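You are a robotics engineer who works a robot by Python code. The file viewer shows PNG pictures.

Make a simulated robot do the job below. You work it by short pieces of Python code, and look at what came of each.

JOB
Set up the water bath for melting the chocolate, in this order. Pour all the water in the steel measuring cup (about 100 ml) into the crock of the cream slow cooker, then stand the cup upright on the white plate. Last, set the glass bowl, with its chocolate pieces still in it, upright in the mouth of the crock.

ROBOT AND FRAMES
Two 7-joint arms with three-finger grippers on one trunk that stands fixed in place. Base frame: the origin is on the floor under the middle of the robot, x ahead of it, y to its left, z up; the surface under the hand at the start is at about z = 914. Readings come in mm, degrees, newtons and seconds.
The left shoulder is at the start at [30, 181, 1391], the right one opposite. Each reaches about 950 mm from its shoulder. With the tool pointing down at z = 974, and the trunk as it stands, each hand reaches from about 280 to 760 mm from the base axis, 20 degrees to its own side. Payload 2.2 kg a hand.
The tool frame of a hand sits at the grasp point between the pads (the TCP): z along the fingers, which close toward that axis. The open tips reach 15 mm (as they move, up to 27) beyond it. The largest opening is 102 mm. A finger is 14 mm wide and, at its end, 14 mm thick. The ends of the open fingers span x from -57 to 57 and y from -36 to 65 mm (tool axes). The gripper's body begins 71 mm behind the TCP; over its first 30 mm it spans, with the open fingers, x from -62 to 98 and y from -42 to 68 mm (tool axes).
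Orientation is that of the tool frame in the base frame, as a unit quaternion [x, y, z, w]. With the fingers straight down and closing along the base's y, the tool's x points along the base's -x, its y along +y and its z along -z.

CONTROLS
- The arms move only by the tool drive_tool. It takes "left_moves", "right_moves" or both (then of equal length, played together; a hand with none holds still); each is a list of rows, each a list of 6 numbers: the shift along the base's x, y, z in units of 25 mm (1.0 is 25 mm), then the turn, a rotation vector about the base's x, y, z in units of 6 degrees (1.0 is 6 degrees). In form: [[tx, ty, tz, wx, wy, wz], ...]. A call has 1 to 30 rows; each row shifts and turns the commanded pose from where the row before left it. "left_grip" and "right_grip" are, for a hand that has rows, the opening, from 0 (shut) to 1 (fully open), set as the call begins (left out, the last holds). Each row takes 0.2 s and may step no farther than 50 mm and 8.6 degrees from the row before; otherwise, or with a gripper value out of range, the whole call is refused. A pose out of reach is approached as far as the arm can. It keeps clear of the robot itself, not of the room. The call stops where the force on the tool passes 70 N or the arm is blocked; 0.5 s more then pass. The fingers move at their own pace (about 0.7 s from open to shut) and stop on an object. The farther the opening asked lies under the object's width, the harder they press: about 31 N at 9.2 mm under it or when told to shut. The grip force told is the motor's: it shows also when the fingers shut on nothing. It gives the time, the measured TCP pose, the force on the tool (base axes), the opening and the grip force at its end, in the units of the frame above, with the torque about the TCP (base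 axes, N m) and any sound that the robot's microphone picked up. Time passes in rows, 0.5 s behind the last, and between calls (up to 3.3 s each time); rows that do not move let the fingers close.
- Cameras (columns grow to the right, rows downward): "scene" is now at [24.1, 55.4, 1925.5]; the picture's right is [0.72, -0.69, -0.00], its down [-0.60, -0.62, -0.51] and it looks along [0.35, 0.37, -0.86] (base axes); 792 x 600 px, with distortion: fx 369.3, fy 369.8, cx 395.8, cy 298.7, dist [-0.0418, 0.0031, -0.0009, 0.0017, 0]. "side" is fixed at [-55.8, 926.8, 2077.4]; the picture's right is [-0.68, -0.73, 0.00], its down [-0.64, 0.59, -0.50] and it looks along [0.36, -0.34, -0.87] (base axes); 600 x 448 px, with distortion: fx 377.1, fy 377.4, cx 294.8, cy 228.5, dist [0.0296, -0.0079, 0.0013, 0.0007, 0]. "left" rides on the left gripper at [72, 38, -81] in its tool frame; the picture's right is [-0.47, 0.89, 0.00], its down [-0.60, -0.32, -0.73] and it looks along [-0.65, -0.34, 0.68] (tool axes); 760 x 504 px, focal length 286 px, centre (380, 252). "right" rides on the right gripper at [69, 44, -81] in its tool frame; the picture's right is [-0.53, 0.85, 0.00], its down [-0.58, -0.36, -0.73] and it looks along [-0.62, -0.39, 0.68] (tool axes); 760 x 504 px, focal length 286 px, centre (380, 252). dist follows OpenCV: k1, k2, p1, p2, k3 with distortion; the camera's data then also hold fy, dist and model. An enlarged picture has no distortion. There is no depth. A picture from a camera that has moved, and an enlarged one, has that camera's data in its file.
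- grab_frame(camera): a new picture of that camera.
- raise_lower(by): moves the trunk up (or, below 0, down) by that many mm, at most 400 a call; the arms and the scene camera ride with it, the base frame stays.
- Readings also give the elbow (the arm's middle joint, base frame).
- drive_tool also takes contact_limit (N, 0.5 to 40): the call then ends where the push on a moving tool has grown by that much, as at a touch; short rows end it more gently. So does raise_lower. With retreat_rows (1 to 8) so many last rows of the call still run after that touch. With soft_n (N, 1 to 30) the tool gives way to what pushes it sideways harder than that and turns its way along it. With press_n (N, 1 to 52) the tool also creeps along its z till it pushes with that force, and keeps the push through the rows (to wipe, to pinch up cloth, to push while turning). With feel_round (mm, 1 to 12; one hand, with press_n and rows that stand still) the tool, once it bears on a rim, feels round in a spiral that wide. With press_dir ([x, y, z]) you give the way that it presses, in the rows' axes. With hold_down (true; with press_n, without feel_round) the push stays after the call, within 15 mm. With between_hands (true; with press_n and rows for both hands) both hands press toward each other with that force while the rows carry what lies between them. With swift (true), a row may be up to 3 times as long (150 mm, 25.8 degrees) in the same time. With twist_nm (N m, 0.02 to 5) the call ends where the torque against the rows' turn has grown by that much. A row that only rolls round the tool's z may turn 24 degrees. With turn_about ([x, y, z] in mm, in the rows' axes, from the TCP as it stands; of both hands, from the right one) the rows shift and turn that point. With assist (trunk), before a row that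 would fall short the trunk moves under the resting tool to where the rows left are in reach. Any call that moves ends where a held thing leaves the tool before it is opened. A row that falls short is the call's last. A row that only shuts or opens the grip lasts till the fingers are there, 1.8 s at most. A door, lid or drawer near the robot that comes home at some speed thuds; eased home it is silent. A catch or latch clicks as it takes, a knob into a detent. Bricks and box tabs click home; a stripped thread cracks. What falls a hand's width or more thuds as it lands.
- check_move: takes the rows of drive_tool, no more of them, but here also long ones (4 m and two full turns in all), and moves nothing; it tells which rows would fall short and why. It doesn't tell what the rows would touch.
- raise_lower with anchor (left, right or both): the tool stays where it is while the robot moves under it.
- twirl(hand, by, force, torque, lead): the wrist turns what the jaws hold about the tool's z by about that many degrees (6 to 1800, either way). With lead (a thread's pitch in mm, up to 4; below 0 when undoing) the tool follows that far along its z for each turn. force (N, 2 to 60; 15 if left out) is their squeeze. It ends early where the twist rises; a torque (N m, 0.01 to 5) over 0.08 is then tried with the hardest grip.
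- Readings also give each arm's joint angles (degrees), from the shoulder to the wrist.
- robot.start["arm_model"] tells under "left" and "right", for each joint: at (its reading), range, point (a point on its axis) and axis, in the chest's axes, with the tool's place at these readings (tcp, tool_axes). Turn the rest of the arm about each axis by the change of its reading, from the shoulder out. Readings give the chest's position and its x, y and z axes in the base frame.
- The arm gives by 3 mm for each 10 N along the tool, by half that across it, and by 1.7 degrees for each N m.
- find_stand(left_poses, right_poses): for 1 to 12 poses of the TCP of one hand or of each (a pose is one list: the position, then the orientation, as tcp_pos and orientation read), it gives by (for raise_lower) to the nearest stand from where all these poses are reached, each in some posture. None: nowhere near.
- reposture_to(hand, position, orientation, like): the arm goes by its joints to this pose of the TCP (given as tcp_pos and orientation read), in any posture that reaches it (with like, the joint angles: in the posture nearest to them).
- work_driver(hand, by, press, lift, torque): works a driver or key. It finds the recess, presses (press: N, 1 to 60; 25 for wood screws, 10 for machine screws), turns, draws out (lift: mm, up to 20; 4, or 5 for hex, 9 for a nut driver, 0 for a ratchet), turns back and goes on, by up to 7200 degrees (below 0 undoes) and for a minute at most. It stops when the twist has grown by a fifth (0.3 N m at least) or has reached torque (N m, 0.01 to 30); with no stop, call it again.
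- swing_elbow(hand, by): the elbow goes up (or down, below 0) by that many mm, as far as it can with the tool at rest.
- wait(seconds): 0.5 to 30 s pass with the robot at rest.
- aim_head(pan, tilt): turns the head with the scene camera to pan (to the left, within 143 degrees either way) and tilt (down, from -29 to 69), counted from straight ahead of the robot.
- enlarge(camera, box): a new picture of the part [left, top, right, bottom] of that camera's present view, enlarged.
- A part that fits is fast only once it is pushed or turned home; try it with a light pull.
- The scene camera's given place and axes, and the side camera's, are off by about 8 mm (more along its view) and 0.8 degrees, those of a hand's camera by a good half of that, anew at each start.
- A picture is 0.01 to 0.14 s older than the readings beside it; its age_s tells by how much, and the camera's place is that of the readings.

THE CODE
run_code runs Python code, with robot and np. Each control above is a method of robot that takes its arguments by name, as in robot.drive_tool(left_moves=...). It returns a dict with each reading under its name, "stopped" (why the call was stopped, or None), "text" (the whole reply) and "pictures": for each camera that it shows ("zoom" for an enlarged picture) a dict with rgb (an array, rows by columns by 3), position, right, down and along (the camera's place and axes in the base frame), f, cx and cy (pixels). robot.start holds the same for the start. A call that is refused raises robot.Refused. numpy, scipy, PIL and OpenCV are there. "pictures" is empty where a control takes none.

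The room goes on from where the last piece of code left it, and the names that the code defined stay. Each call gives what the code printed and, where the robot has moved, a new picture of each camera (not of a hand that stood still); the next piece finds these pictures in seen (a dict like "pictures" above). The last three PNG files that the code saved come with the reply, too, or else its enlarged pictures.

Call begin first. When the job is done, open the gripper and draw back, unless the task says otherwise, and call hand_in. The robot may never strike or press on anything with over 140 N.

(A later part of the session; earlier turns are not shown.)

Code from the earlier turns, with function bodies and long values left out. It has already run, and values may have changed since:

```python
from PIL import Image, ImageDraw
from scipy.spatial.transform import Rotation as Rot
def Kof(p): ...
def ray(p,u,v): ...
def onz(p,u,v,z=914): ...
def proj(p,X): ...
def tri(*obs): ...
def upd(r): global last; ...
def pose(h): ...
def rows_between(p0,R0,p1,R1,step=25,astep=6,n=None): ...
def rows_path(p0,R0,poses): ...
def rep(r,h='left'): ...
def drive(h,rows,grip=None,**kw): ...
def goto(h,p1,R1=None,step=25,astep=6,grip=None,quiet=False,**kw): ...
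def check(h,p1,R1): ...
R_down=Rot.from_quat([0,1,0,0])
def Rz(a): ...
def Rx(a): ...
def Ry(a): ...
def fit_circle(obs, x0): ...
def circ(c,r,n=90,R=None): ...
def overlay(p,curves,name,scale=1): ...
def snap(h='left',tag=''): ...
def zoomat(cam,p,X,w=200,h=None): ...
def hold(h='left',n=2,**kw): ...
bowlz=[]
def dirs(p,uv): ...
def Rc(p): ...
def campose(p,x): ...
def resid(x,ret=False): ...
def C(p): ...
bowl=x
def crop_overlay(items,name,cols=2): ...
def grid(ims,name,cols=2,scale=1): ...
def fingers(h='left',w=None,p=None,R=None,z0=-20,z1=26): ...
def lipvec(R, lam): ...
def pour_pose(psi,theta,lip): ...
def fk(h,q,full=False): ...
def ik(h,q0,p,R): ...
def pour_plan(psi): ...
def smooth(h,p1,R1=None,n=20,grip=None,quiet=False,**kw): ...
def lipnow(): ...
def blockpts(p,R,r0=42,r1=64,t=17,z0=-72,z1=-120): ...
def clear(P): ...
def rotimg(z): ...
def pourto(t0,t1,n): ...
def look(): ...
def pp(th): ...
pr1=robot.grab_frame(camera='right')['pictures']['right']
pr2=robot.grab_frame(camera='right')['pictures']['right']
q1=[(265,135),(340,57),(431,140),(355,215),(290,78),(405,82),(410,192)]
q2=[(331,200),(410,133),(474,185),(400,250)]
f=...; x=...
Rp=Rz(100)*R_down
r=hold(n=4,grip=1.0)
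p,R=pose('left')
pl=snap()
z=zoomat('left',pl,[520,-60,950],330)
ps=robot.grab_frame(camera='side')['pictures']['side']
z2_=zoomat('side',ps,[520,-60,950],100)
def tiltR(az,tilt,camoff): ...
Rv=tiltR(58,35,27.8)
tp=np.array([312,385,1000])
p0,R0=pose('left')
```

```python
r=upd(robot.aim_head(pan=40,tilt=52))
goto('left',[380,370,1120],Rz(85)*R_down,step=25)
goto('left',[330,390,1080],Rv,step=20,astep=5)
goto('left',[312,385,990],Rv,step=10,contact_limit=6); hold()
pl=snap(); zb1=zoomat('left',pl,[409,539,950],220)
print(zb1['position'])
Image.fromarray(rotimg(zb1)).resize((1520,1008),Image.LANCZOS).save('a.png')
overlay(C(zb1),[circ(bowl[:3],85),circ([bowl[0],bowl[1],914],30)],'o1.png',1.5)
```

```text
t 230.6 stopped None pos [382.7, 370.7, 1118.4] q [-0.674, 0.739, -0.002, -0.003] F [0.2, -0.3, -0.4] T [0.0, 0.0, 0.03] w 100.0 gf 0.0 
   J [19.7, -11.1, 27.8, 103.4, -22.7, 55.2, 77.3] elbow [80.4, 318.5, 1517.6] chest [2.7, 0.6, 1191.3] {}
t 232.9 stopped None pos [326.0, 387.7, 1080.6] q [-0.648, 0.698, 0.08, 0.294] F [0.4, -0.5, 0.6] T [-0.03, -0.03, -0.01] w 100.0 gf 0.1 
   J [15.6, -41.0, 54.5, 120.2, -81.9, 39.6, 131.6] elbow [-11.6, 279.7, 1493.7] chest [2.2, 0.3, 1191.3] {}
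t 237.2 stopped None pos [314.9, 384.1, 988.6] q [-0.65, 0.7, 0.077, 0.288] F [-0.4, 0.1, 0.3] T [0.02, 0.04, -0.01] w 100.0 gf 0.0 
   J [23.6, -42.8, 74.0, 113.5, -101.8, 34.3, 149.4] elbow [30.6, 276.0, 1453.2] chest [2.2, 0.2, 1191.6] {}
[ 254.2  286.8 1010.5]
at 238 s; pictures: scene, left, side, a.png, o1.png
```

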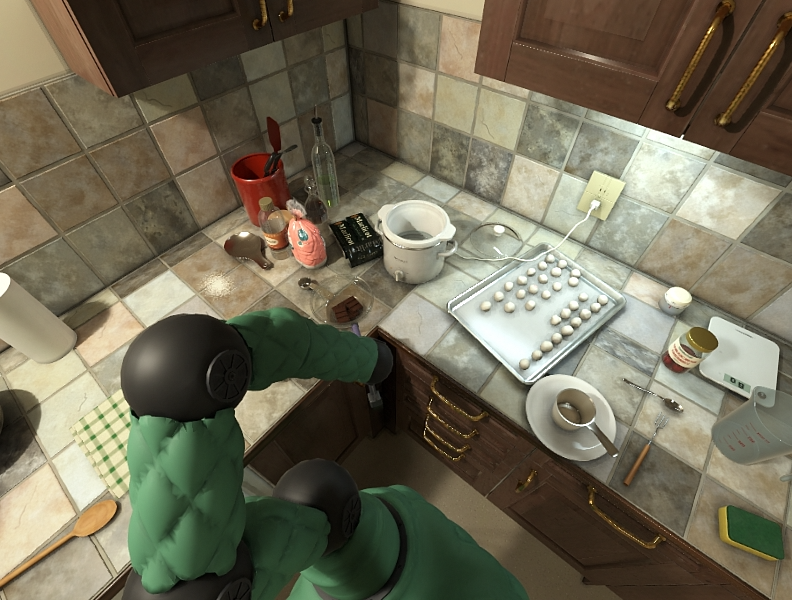

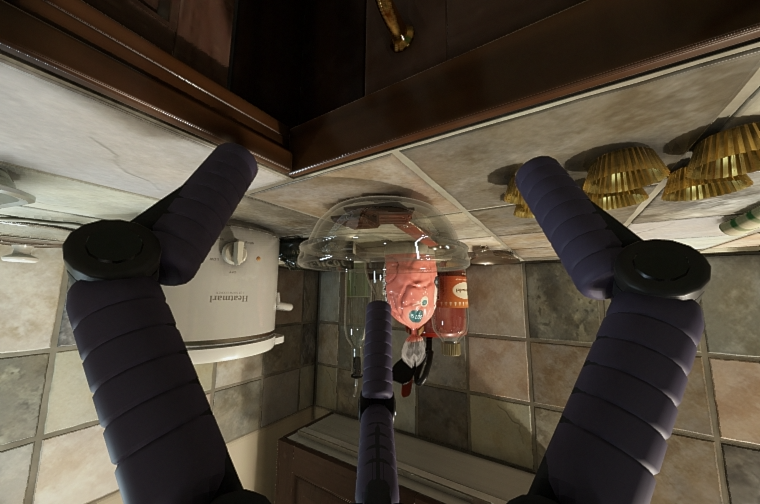

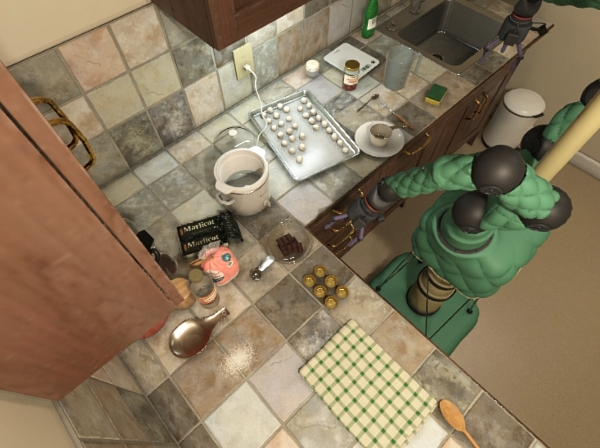

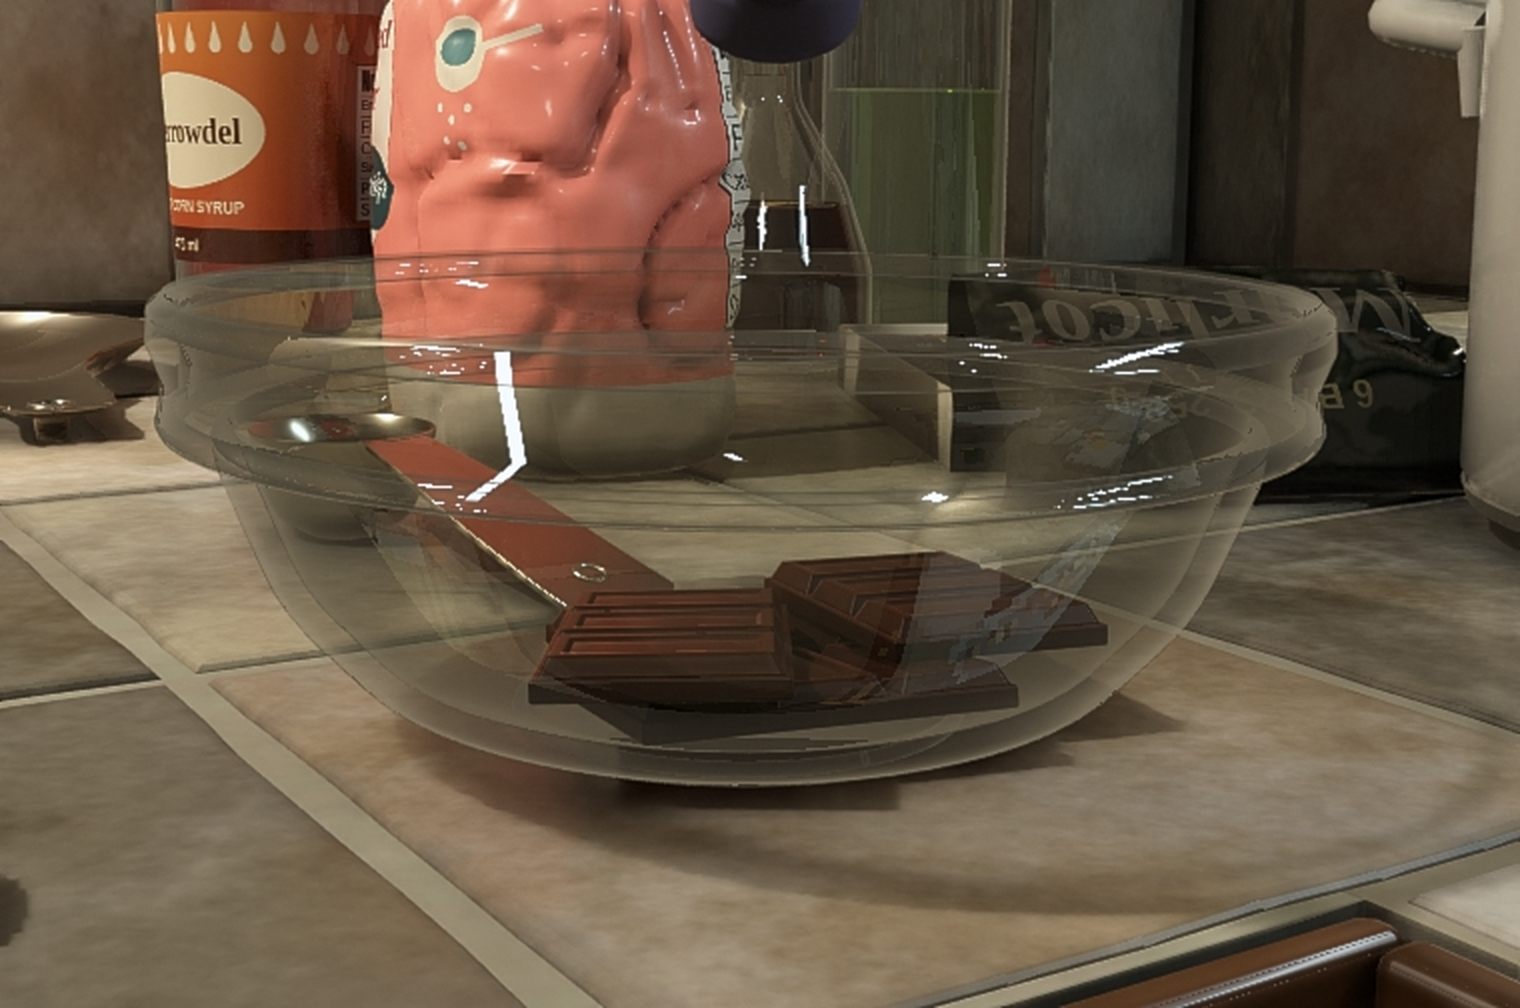

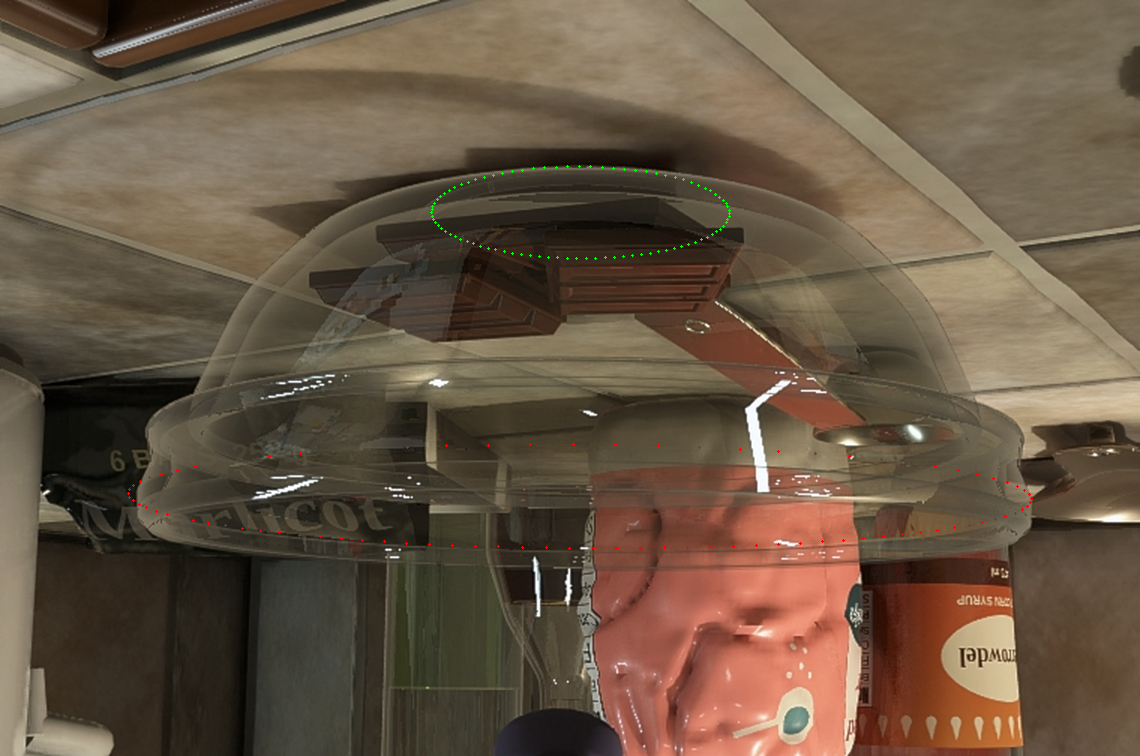

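```python
q=C(zb1)
def prof(u2,v2):
    u_=759.5-(u2+.5)/2+0; v_=503.5-(v2+.5)/2
    o,d=ray(q,u_,v_); c=np.array([409.6,538.8])
    t=np.dot(c-o[:2],d[:2])/np.dot(d[:2],d[:2]); X=o+d*t
    return round(np.linalg.norm(X[:2]-c),1),round(X[2],1)
for n,a,b in [('top',(165,288),(1318,295)),('bead1',(145,325),(1338,335)),('waist',(160,388),(1318,395)),('bead2',(154,425),(1327,430)),('under',(172,452),(1305,462)),('body',(220,478),(1258,490)),('body2',(265,570),(1215,585)),('body3',(340,675),(1150,662)),('in',(255,485),(1222,495)),('in2',(212,425),(1268,430))]:
    print(n,prof(*a),prof(*b))
B=np.array([409.6,538.8,0])
cur=[circ(B+[0,0,981],82),circ(B+[0,0,977],84.4),circ(B+[0,0,963],83.3)]
crop_overlay([(C(p),cur) for p in bowlz+[zb1]],'o1.png')
zl=robot.enlarge(camera='left',box=[285,215,375,275])['pictures']['zoom']
zr_=robot.enlarge(camera='left',box=[395,215,485,275])['pictures']['zoom']
grid([rotimg(zr_),rotimg(zl)],'g1.png')
```

```text
top (np.float64(82.0), np.float64(981.0)) (np.float64(80.9), np.float64(981.1))
bead1 (np.float64(84.7), np.float64(976.1)) (np.float64(83.7), np.float64(975.8))
waist (np.float64(83.1), np.float64(967.4)) (np.float64(81.5), np.float64(967.4))
bead2 (np.float64(84.1), np.float64(962.4)) (np.float64(82.9), np.float64(962.7))
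under (np.float64(81.8), np.float64(958.5)) (np.float64(80.2), np.float64(957.9))
body (np.float64(75.6), np.float64(954.3)) (np.float64(74.1), np.float64(953.3))
body2 (np.float64(69.9), np.float64(940.5)) (np.float64(68.8), np.float64(939.0))
body3 (np.float64(59.9), np.float64(924.0)) (np.float64(60.1), np.float64(926.6))
in (np.float64(70.9), np.float64(952.8)) (np.float64(69.2), np.float64(952.1))
in2 (np.float64(76.4), np.float64(961.8)) (np.float64(75.1), np.float64(961.9))
at 238 s; pictures: o1.png, g1.png
```

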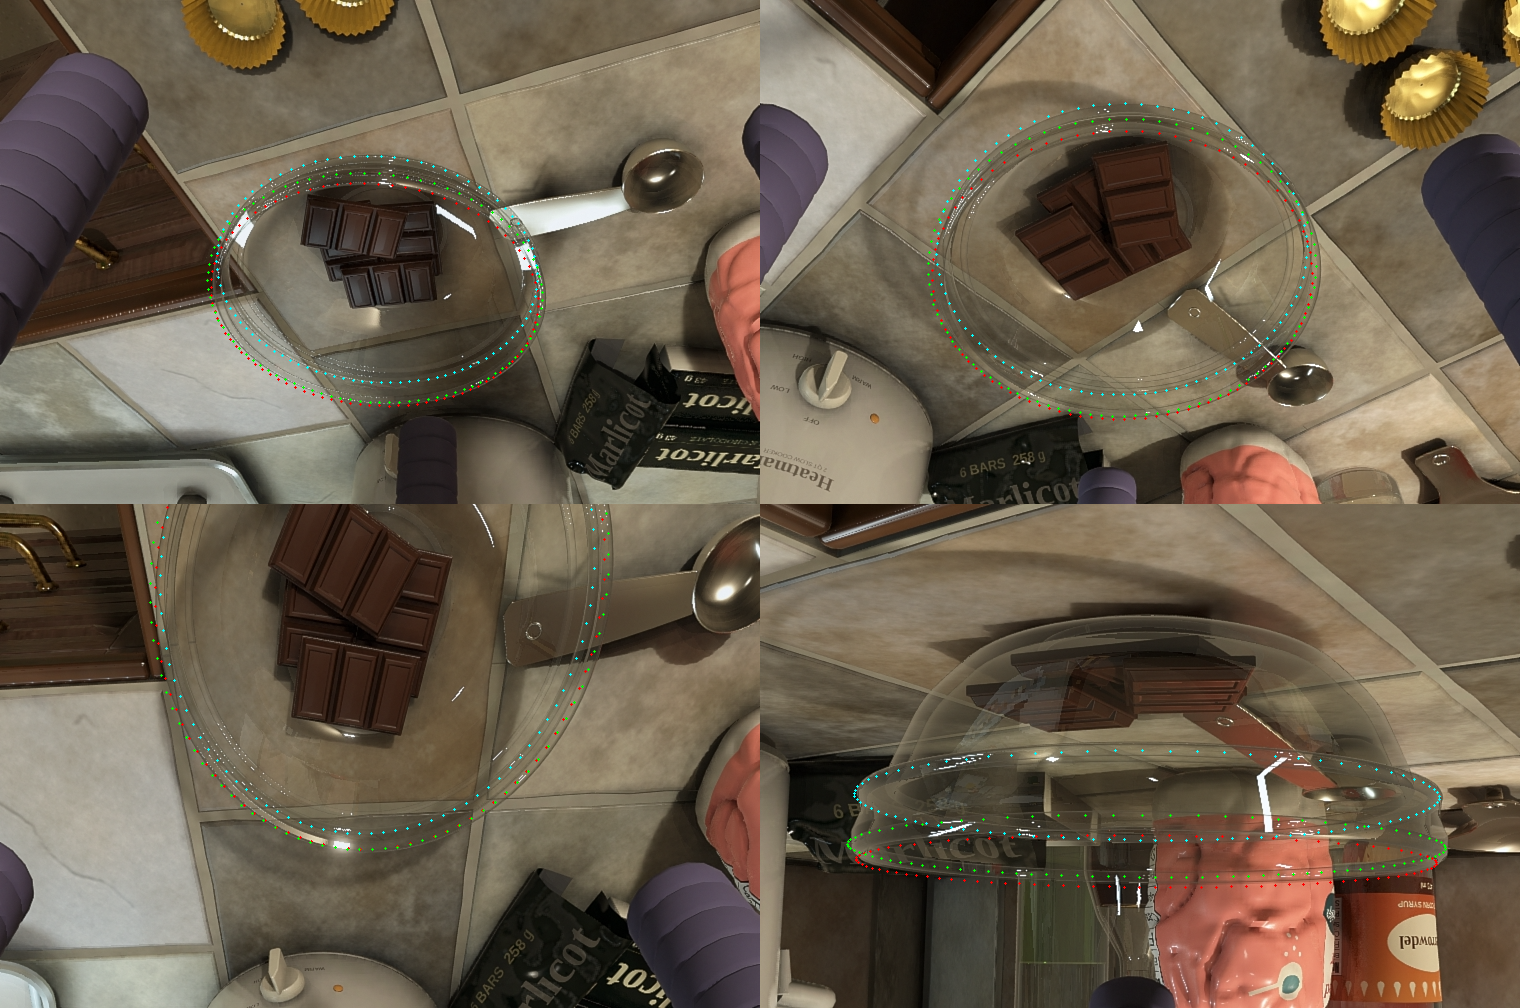

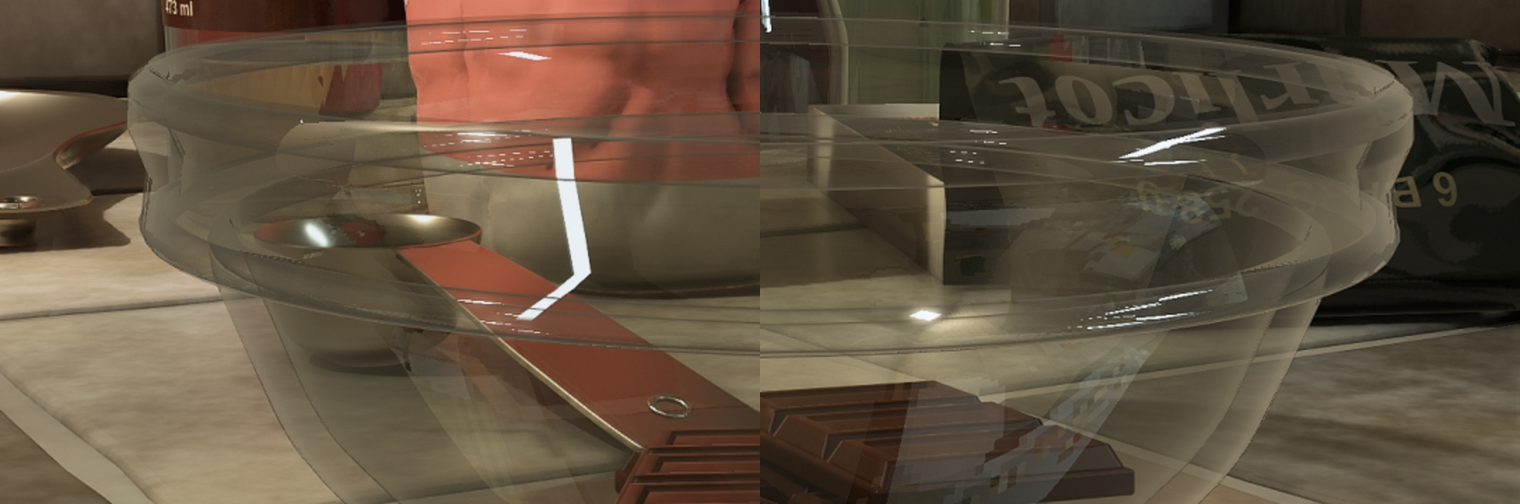

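```python
goto('left',[330,400,1090],Rv,step=15)
goto('left',[330,500,1100],Rz(60)*R_down,step=15,astep=4,grip=0.11)
goto('left',[290,680,1050],Rz(60)*R_down,step=20)
goto('left',[290,680,952],Rz(60)*R_down,step=10,contact_limit=4)
r=drive('left',[[0,0,-0.04,0,0,0]]*20,contact_limit=2.5); rep(r)
r=hold(n=4); rep(r); print(r.get('left_mean force'))
pl=snap(); tp_,tR_=pose('left'); print('cam',pl['position'], 'cam-tcp',pl['position']-tp_)
r=drive('left',[[0,0,0.6,0,0,0]]*8); rep(r)
```

```text
t 239.6 stopped None pos [328.9, 401.3, 1090.2] q [-0.65, 0.7, 0.077, 0.288] F [0.5, 0.1, 1.5] T [-0.01, -0.03, 0.0] w 100.0 gf 0.1 
   J [17.8, -39.3, 51.1, 119.9, -79.4, 38.0, 127.1] elbow [-11.2, 278.9, 1499.7] chest [2.2, 0.3, 1191.6] {}
t 242.2 stopped None pos [329.9, 502.1, 1099.9] q [-0.502, 0.865, -0.001, 0.0] F [-1.1, 0.7, 0.0] T [-0.02, 0.03, -0.01] w 8.8 gf 0.0 
   J [40.3, -3.0, 15.1, 105.1, -19.4, 51.0, 30.6] elbow [80.8, 346.6, 1518.9] chest [1.0, -0.2, 1192.0] {}
t 245.4 stopped None pos [289.3, 675.9, 1050.5] q [-0.502, 0.865, 0.0, 0.001] F [0.6, 0.0, 1.2] T [0.01, 0.0, -0.02] w 8.8 gf 0.0 
   J [59.3, 15.4, 10.6, 83.4, -12.4, 53.6, 6.8] elbow [116.1, 427.1, 1457.0] chest [0.9, 0.2, 1192.0] {}
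t 249.8 stopped None pos [290.5, 683.0, 953.0] q [-0.499, 0.867, -0.001, 0.0] F [0.3, -0.4, -0.8] T [0.04, -0.03, 0.02] w 8.8 gf 0.1 
   J [61.4, 23.2, 14.6, 81.2, -13.5, 43.9, 6.8] elbow [132.0, 463.7, 1403.7] chest [1.5, 1.1, 1192.8] {}
t 253.3 stopped stopped in row 15 (left hand): the force on the tool changed by as much as was asked; the commanded pose now lies on the row's line, as far along as the tool got pos [290.8, 682.4, 941.6] q [-0.499, 0.867, -0.001, 0.0] F [-0.6, -0.3, -0.1] T [0.01, -0.05, -0.02] w 8.8 gf 0.0 
   J [61.5, 24.3, 15.1, 80.7, -13.7, 42.9, 6.9] elbow [137.9, 463.3, 1397.3] chest [1.5, 1.0, 1192.7] {}
t 254.2 stopped None pos [290.8, 682.7, 941.6] q [-0.499, 0.867, 0.0, 0.0] F [0.0, 0.1, -0.1] T [-0.03, -0.01, 0.01] w 8.8 gf 0.0 
   J [61.6, 24.3, 15.1, 80.7, -13.7, 42.9, 6.9] elbow [137.9, 463.3, 1397.3] chest [1.5, 1.1, 1192.8] {}
[-0.1, -0.04, 0.21]
cam [ 221.3  637.8 1021.2] cam-tcp [-69.5 -44.9  79.6]
t 256.3 stopped None pos [291.3, 683.1, 1061.4] q [-0.498, 0.867, 0.001, 0.002] F [0.1, -0.1, -0.2] T [-0.02, 0.04, 0.0] w 8.8 gf 0.0 
   J [59.3, 15.4, 10.5, 81.6, -12.1, 55.5, 5.9] elbow [114.0, 430.6, 1458.8] chest [1.3, 0.8, 1192.8] {}
at 256 s; pictures: scene, left, side
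```

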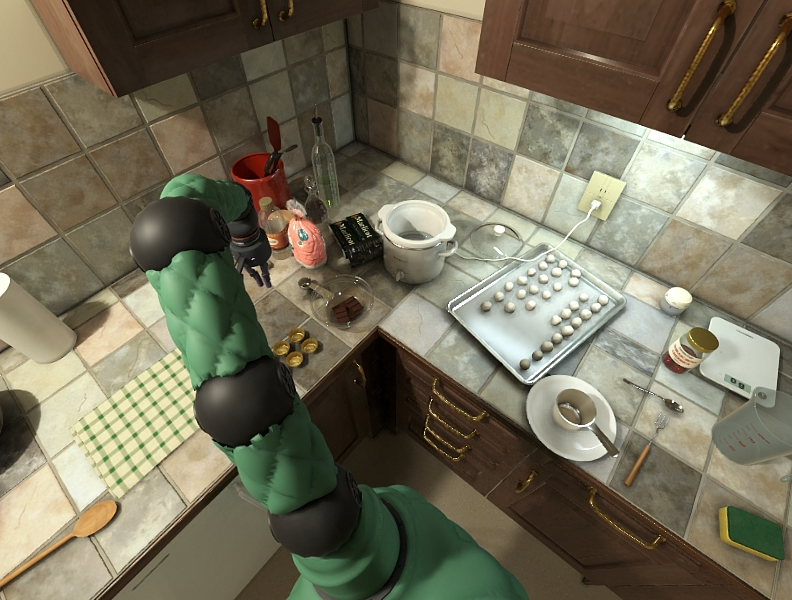

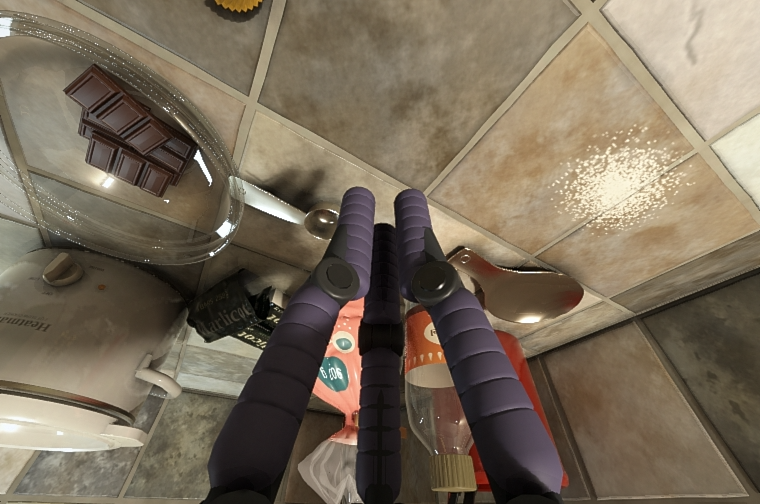

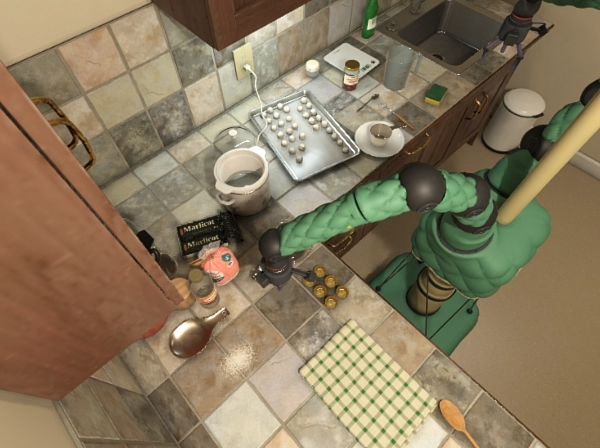

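```python
beta=210; er=np.array([np.cos(np.radians(beta)),np.sin(np.radians(beta)),0])
Rw=tiltR(beta-180,3,30)   # camera gap outward, far finger inside
gp=B+er*85.3+[0,0,989.5]
goto('left',gp+[0,0,70],Rw,step=15,grip=0.26)
goto('left',gp+[0,0,26],Rw,step=6,contact_limit=3); hold()
pl=snap(); z=robot.enlarge(camera='left',box=[230,90,530,290])['pictures']['zoom']
tipc=np.vstack([circ(f[-1],7,16) for f in fingers(z1=26.5)])
low=np.vstack([circ([f[-1][0],f[-1][1],981],7,16) for f in fingers(z1=26.5)])
overlay(C(z),[circ(B+[0,0,980],79.5,240),circ(B+[0,0,977],84.3,240),circ(B+[0,0,963],83.3,240),tipc,low],'o1.png',1.6)
```

```text
t 260.2 stopped None pos [335.0, 493.1, 1060.0] q [-0.499, 0.866, -0.001, 0.023] F [-0.2, 0.0, -0.3] T [-0.01, -0.02, 0.0] w 23.9 gf 0.1 
   J [41.0, -3.5, 20.6, 106.4, -21.5, 42.3, 32.6] elbow [89.5, 356.2, 1510.2] chest [1.4, -0.0, 1191.3] {}
t 262.4 stopped None pos [336.5, 497.5, 1014.7] q [-0.499, 0.866, 0.0, 0.027] F [-0.6, 1.0, 0.1] T [0.0, 0.0, 0.01] w 23.9 gf 0.1 
   J [42.9, 0.0, 23.6, 105.7, -23.7, 36.0, 34.0] elbow [113.4, 367.2, 1492.0] chest [1.4, 0.1, 1191.3] {}
at 263 s; pictures: scene, left, side, o1.png
```

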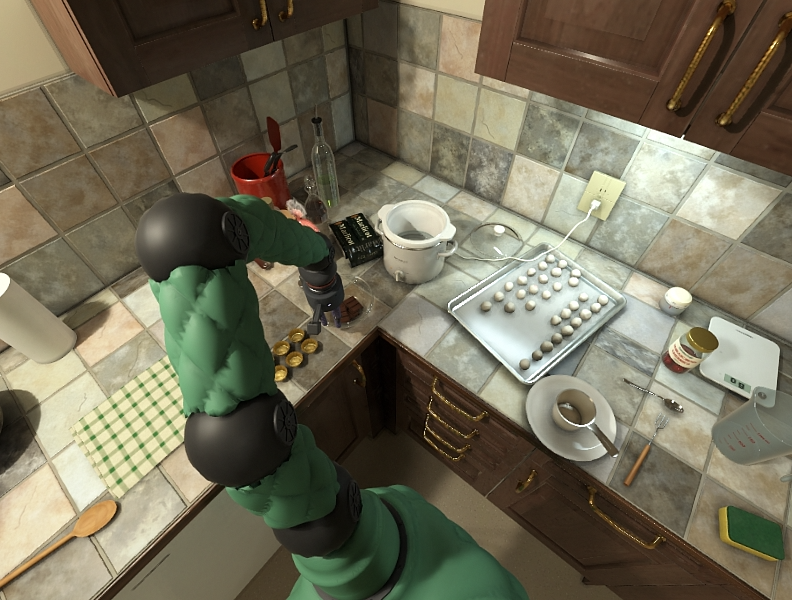

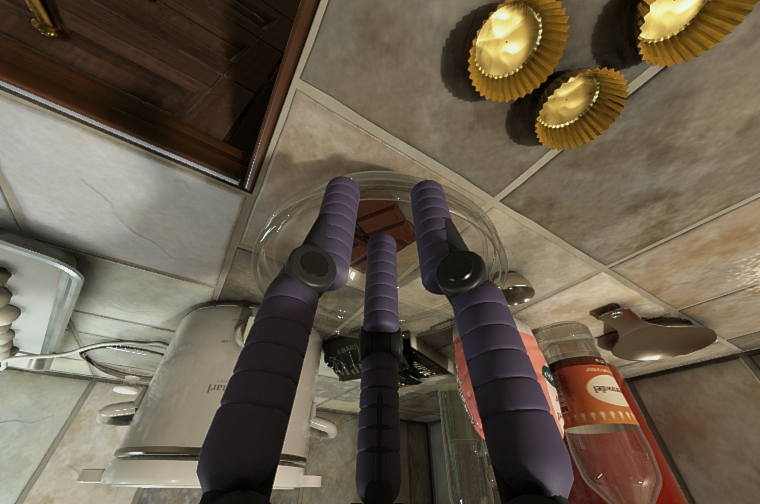

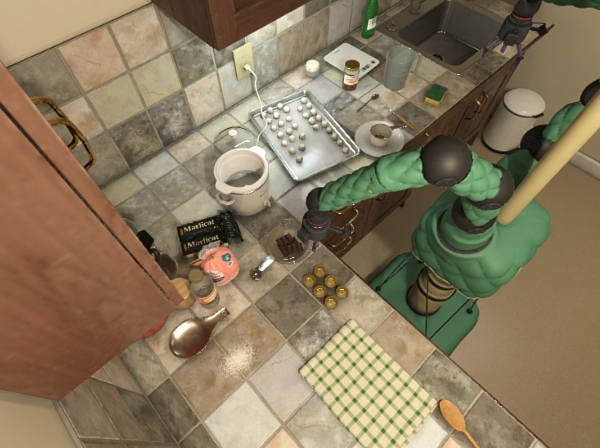

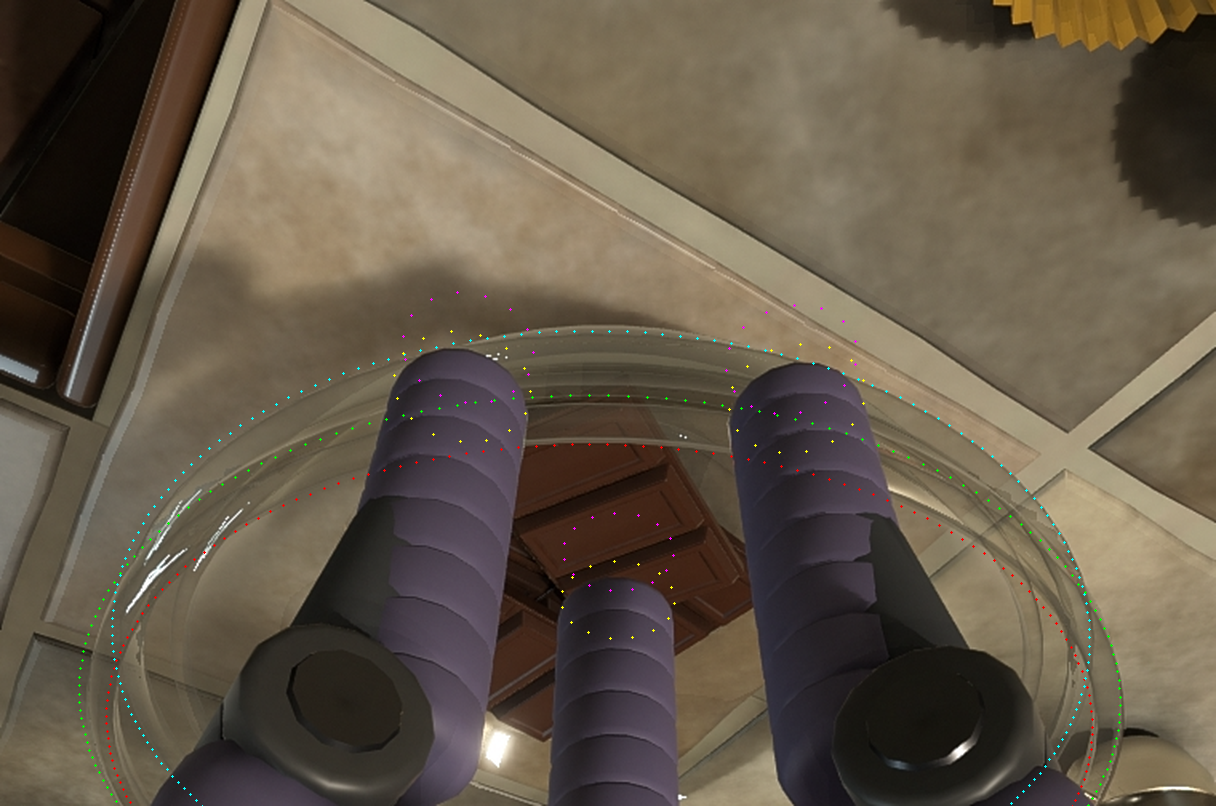

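```python
r=goto('left',gp,Rw,step=1.5,contact_limit=2.5)
r=hold(n=3); rep(r); print(r.get('left_mean force'))
bx=[200,150,560,390]
za=robot.enlarge(camera='left',box=bx)['pictures']['zoom']
r=hold(n=4,grip=0.15); rep(r); print(r.get('left_mean force'))
zb=robot.enlarge(camera='left',box=bx)['pictures']['zoom']
grid([za['rgb'],zb['rgb']],'g1.png')
```

```text
t 266.8 stopped None pos [335.9, 497.2, 988.7] q [-0.499, 0.866, 0.0, 0.027] F [-0.4, 0.5, -0.5] T [0.04, 0.01, 0.01] w 23.9 gf 0.1 
   J [43.7, 2.0, 25.4, 105.2, -25.5, 32.7, 35.5] elbow [119.5, 377.4, 1477.4] chest [1.4, 0.1, 1191.3] {}
t 267.5 stopped None pos [337.4, 497.1, 989.5] q [-0.503, 0.864, 0.0, 0.025] F [-0.3, 0.7, 0.1] T [0.0, -0.02, 0.0] w 23.9 gf 0.0 
   J [43.6, 2.0, 25.4, 105.2, -25.6, 32.9, 36.2] elbow [119.5, 377.4, 1477.4] chest [1.4, 0.1, 1191.3] {}
[0.05, 0.1, -0.01]
t 268.9 stopped None pos [337.3, 497.3, 989.5] q [-0.503, 0.864, 0.001, 0.026] F [0.9, 0.9, 0.0] T [0.0, -0.03, 0.0] w 12.8 gf 0.1 
   J [43.6, 2.0, 25.4, 105.1, -25.6, 32.9, 36.2] elbow [118.4, 376.7, 1479.8] chest [1.4, 0.1, 1191.3] {}
[0.13, 0.05, 0.12]
at 269 s; pictures: scene, left, side, g1.png
```

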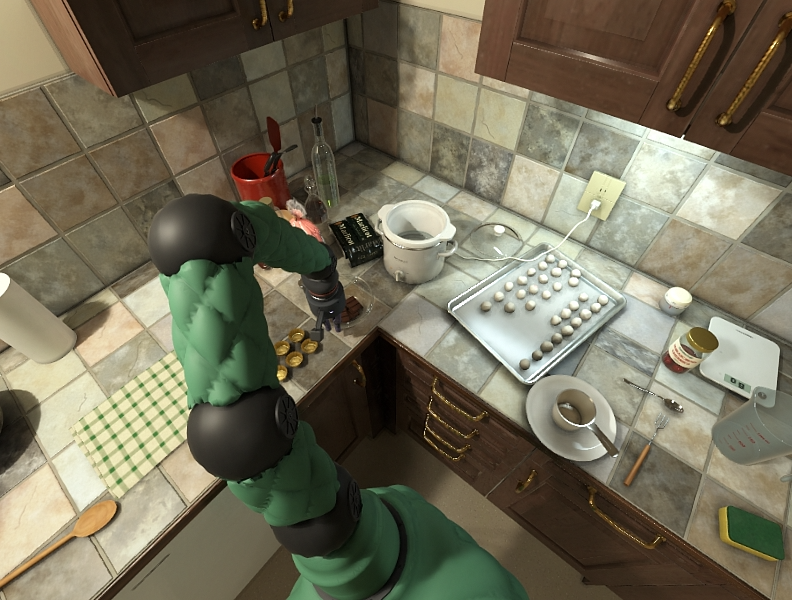

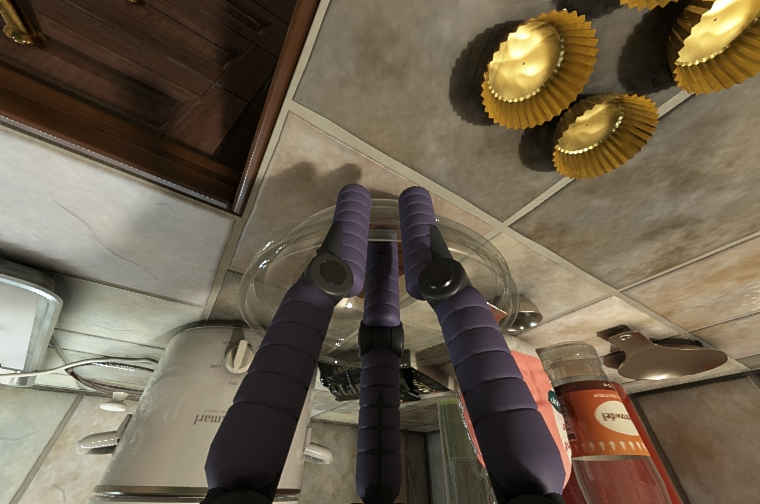

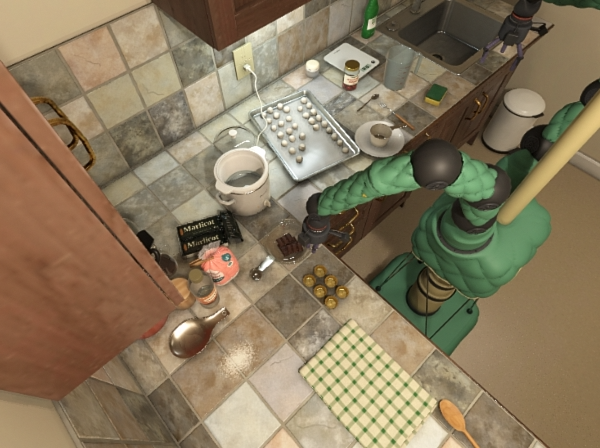

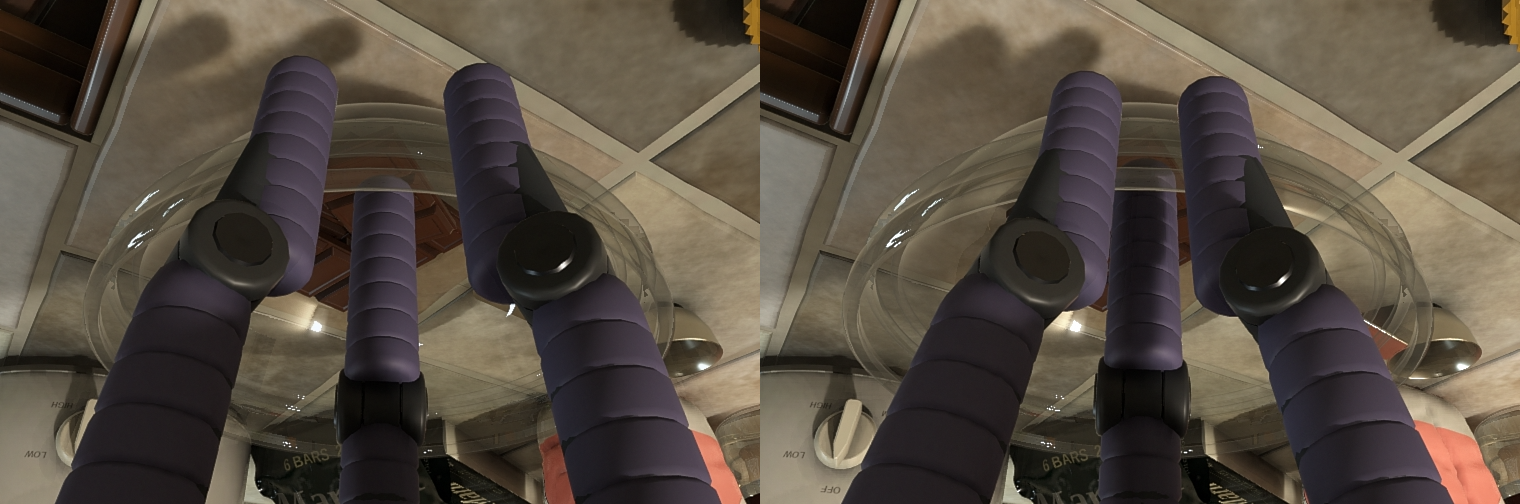

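```python
r=drive('left',[[0,0,-0.02,0,0,0]]*4+[[0]*6]*3,contact_limit=2.2); rep(r); print(r.get('left_mean force'))
r=hold(n=6,grip=0.0); rep(r); print(r.get('left_mean force'))
za=robot.enlarge(camera='left',box=bx)['pictures']['zoom']; pose_b=pose('left'); ims=[za['rgb']]
for dz in (3,4,5):
    r=drive('left',[[0,0,dz/25/4,0,0,0]]*4+[[0]*6]*4); rep(r); print(r.get('left_mean force'))
    ims.append(robot.enlarge(camera='left',box=bx)['pictures']['zoom']['rgb'])
    if r['left_gripper_force']<15 or r['stopped']: break
grid(ims,'g1.png')
```

```text
t 270.5 stopped None pos [335.9, 496.8, 988.1] q [-0.503, 0.864, 0.0, 0.027] F [0.2, -0.7, 2.1] T [-0.02, -0.04, -0.01] w 12.8 gf 0.0 
   J [43.8, 2.1, 25.5, 105.1, -25.6, 32.7, 36.1] elbow [121.9, 376.5, 1477.3] chest [1.4, -0.1, 1191.3] {}
[0.25, -0.44, 1.71]
t 272.3 stopped None pos [335.3, 496.5, 986.2] q [-0.503, 0.864, 0.001, 0.023] F [-1.1, -0.3, 0.9] T [-0.14, 0.18, 0.03] w 8.0 gf 31.1 
   J [43.7, 2.3, 25.5, 104.9, -25.7, 32.9, 36.1] elbow [124.6, 382.7, 1477.0] chest [1.5, 0.2, 1191.3] {}
[-0.47, -0.61, 0.37]
t 274.0 stopped None pos [336.5, 495.8, 989.4] q [-0.502, 0.864, 0.001, 0.023] F [0.6, 0.7, -3.5] T [-0.17, 0.23, 0.0] w 8.0 gf 30.5 
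   J [43.6, 2.0, 25.4, 105.1, -25.5, 33.3, 36.0] elbow [122.3, 375.4, 1480.0] chest [1.6, 0.3, 1191.2] {}
[0.11, -0.23, -2.95]
t 275.7 stopped None pos [338.0, 496.1, 996.2] q [-0.501, 0.865, 0.001, 0.028] F [-0.3, -0.8, -2.8] T [-0.15, 0.23, 0.02] w 8.0 gf 30.2 
   J [43.4, 1.3, 25.2, 105.4, -25.5, 33.5, 36.0] elbow [116.7, 376.3, 1482.7] chest [1.6, 0.3, 1191.3] {}
[-0.14, -0.2, -3.33]
t 277.4 stopped None pos [337.2, 495.1, 997.3] q [-0.501, 0.865, 0.001, 0.028] F [-0.9, 0.3, -3.3] T [-0.15, 0.25, 0.0] w 8.0 gf 31.2 
   J [43.2, 1.1, 24.9, 105.3, -25.3, 34.0, 35.9] elbow [115.9, 372.9, 1485.4] chest [1.6, 0.3, 1191.2] {}
[0.06, 0.04, -3.34]
at 277 s; pictures: scene, left, side, g1.png
```

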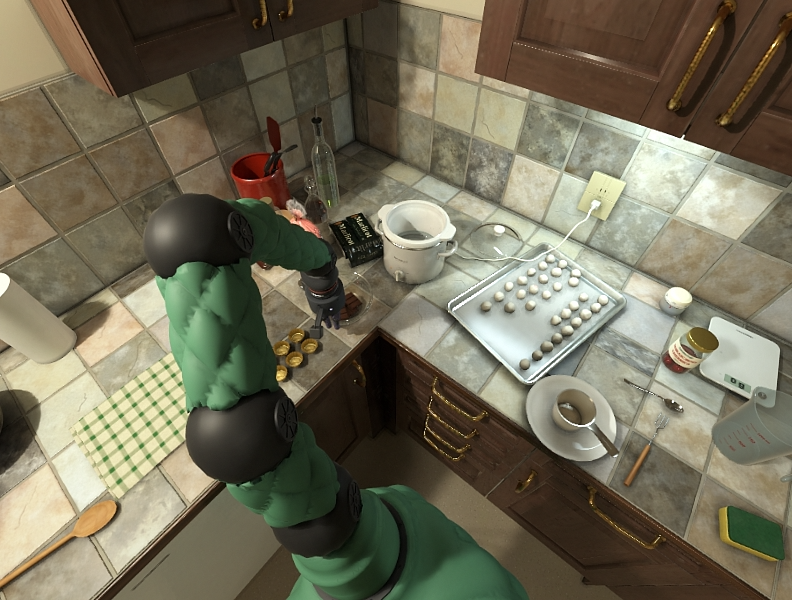

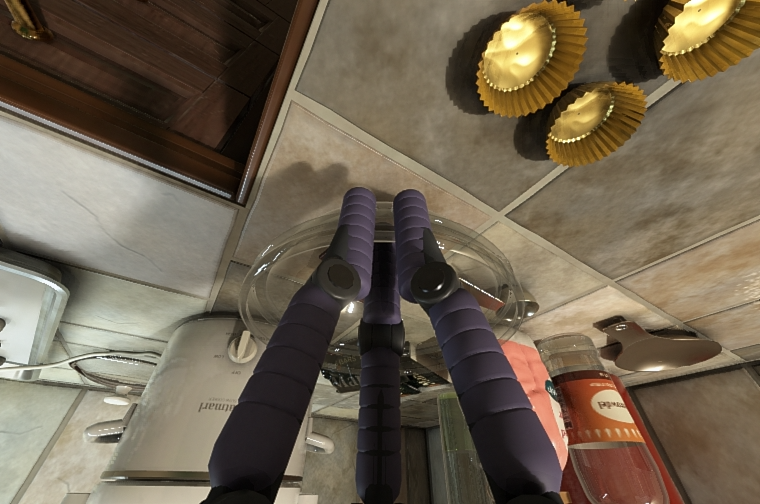

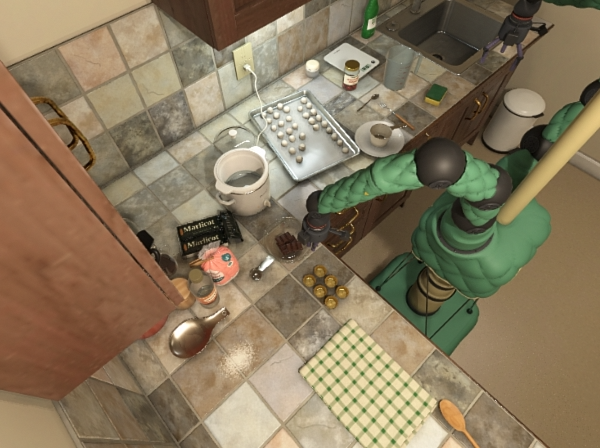

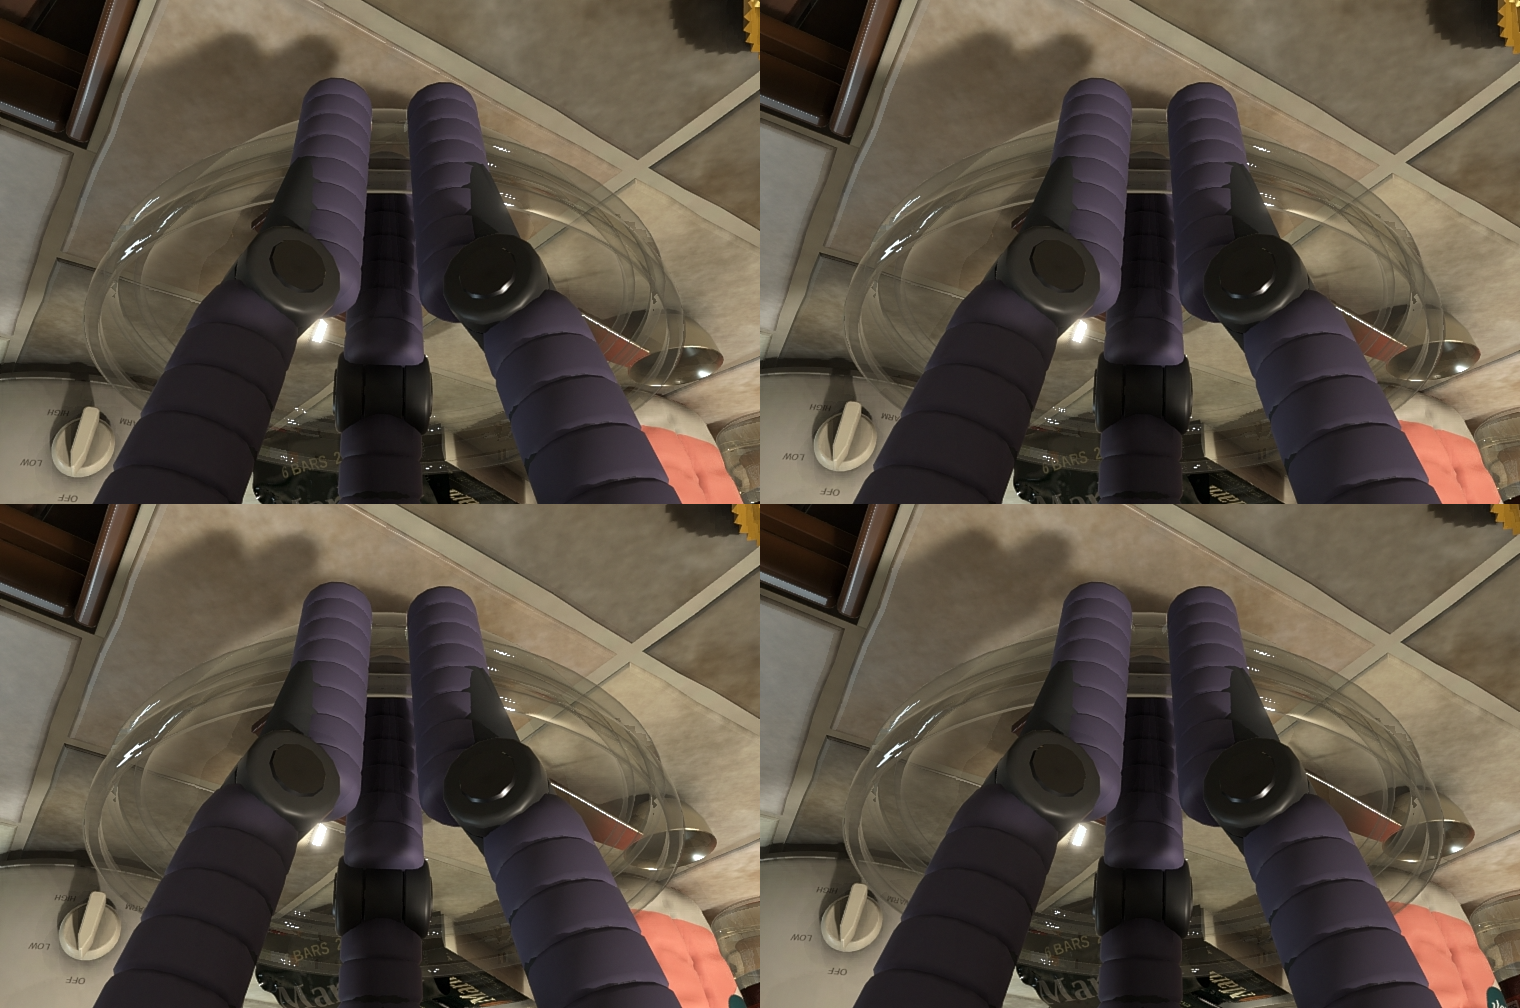

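```python
r=drive('left',[[0,0,0.1,0,0,0]]*5+[[0]*6]*2); rep(r)
r=upd(robot.wait(seconds=5)); rep(r); print(r.get('left_mean force'))
zc2=robot.enlarge(camera='left',box=bx)['pictures']['zoom']
print('diff on bowl', np.abs(zc2['rgb'].astype(int)-ims[-1]).mean())
grid([ims[-1],zc2['rgb']],'g1.png')
assert r['left_gripper_force']>20
Rr=tiltR(92,38,32.4)
p0,R0=pose('right')
print(robot.check_move(right_moves=rows_path(p0,R0,[(np.array([480,-50,1200]),Rz(110)*R_down),(np.array([590,190,1090]),Rr)]))['text'])
```

```text
t 278.9 stopped None pos [336.9, 497.2, 1011.0] q [-0.502, 0.864, 0.001, 0.027] F [0.8, -0.2, -3.4] T [-0.14, 0.26, -0.01] w 8.0 gf 30.9 
   J [42.9, 0.0, 24.1, 105.6, -24.4, 35.6, 35.1] elbow [110.7, 370.0, 1488.4] chest [1.6, 0.3, 1191.2] {}
t 283.9 stopped None pos [336.9, 497.3, 1011.0] q [-0.501, 0.865, 0.002, 0.027] F [0.0, -0.1, -3.5] T [-0.16, 0.22, 0.01] w 8.0 gf 31.8 
   J [42.9, 0.0, 24.1, 105.6, -24.4, 35.6, 35.1] elbow [110.7, 370.0, 1488.4] chest [1.6, 0.3, 1191.2] {}
[0.04, 0.0, -3.27]
diff on bowl 14.536942181843498
every row is in reach
at 284 s; pictures: scene, left, side, g1.png
```

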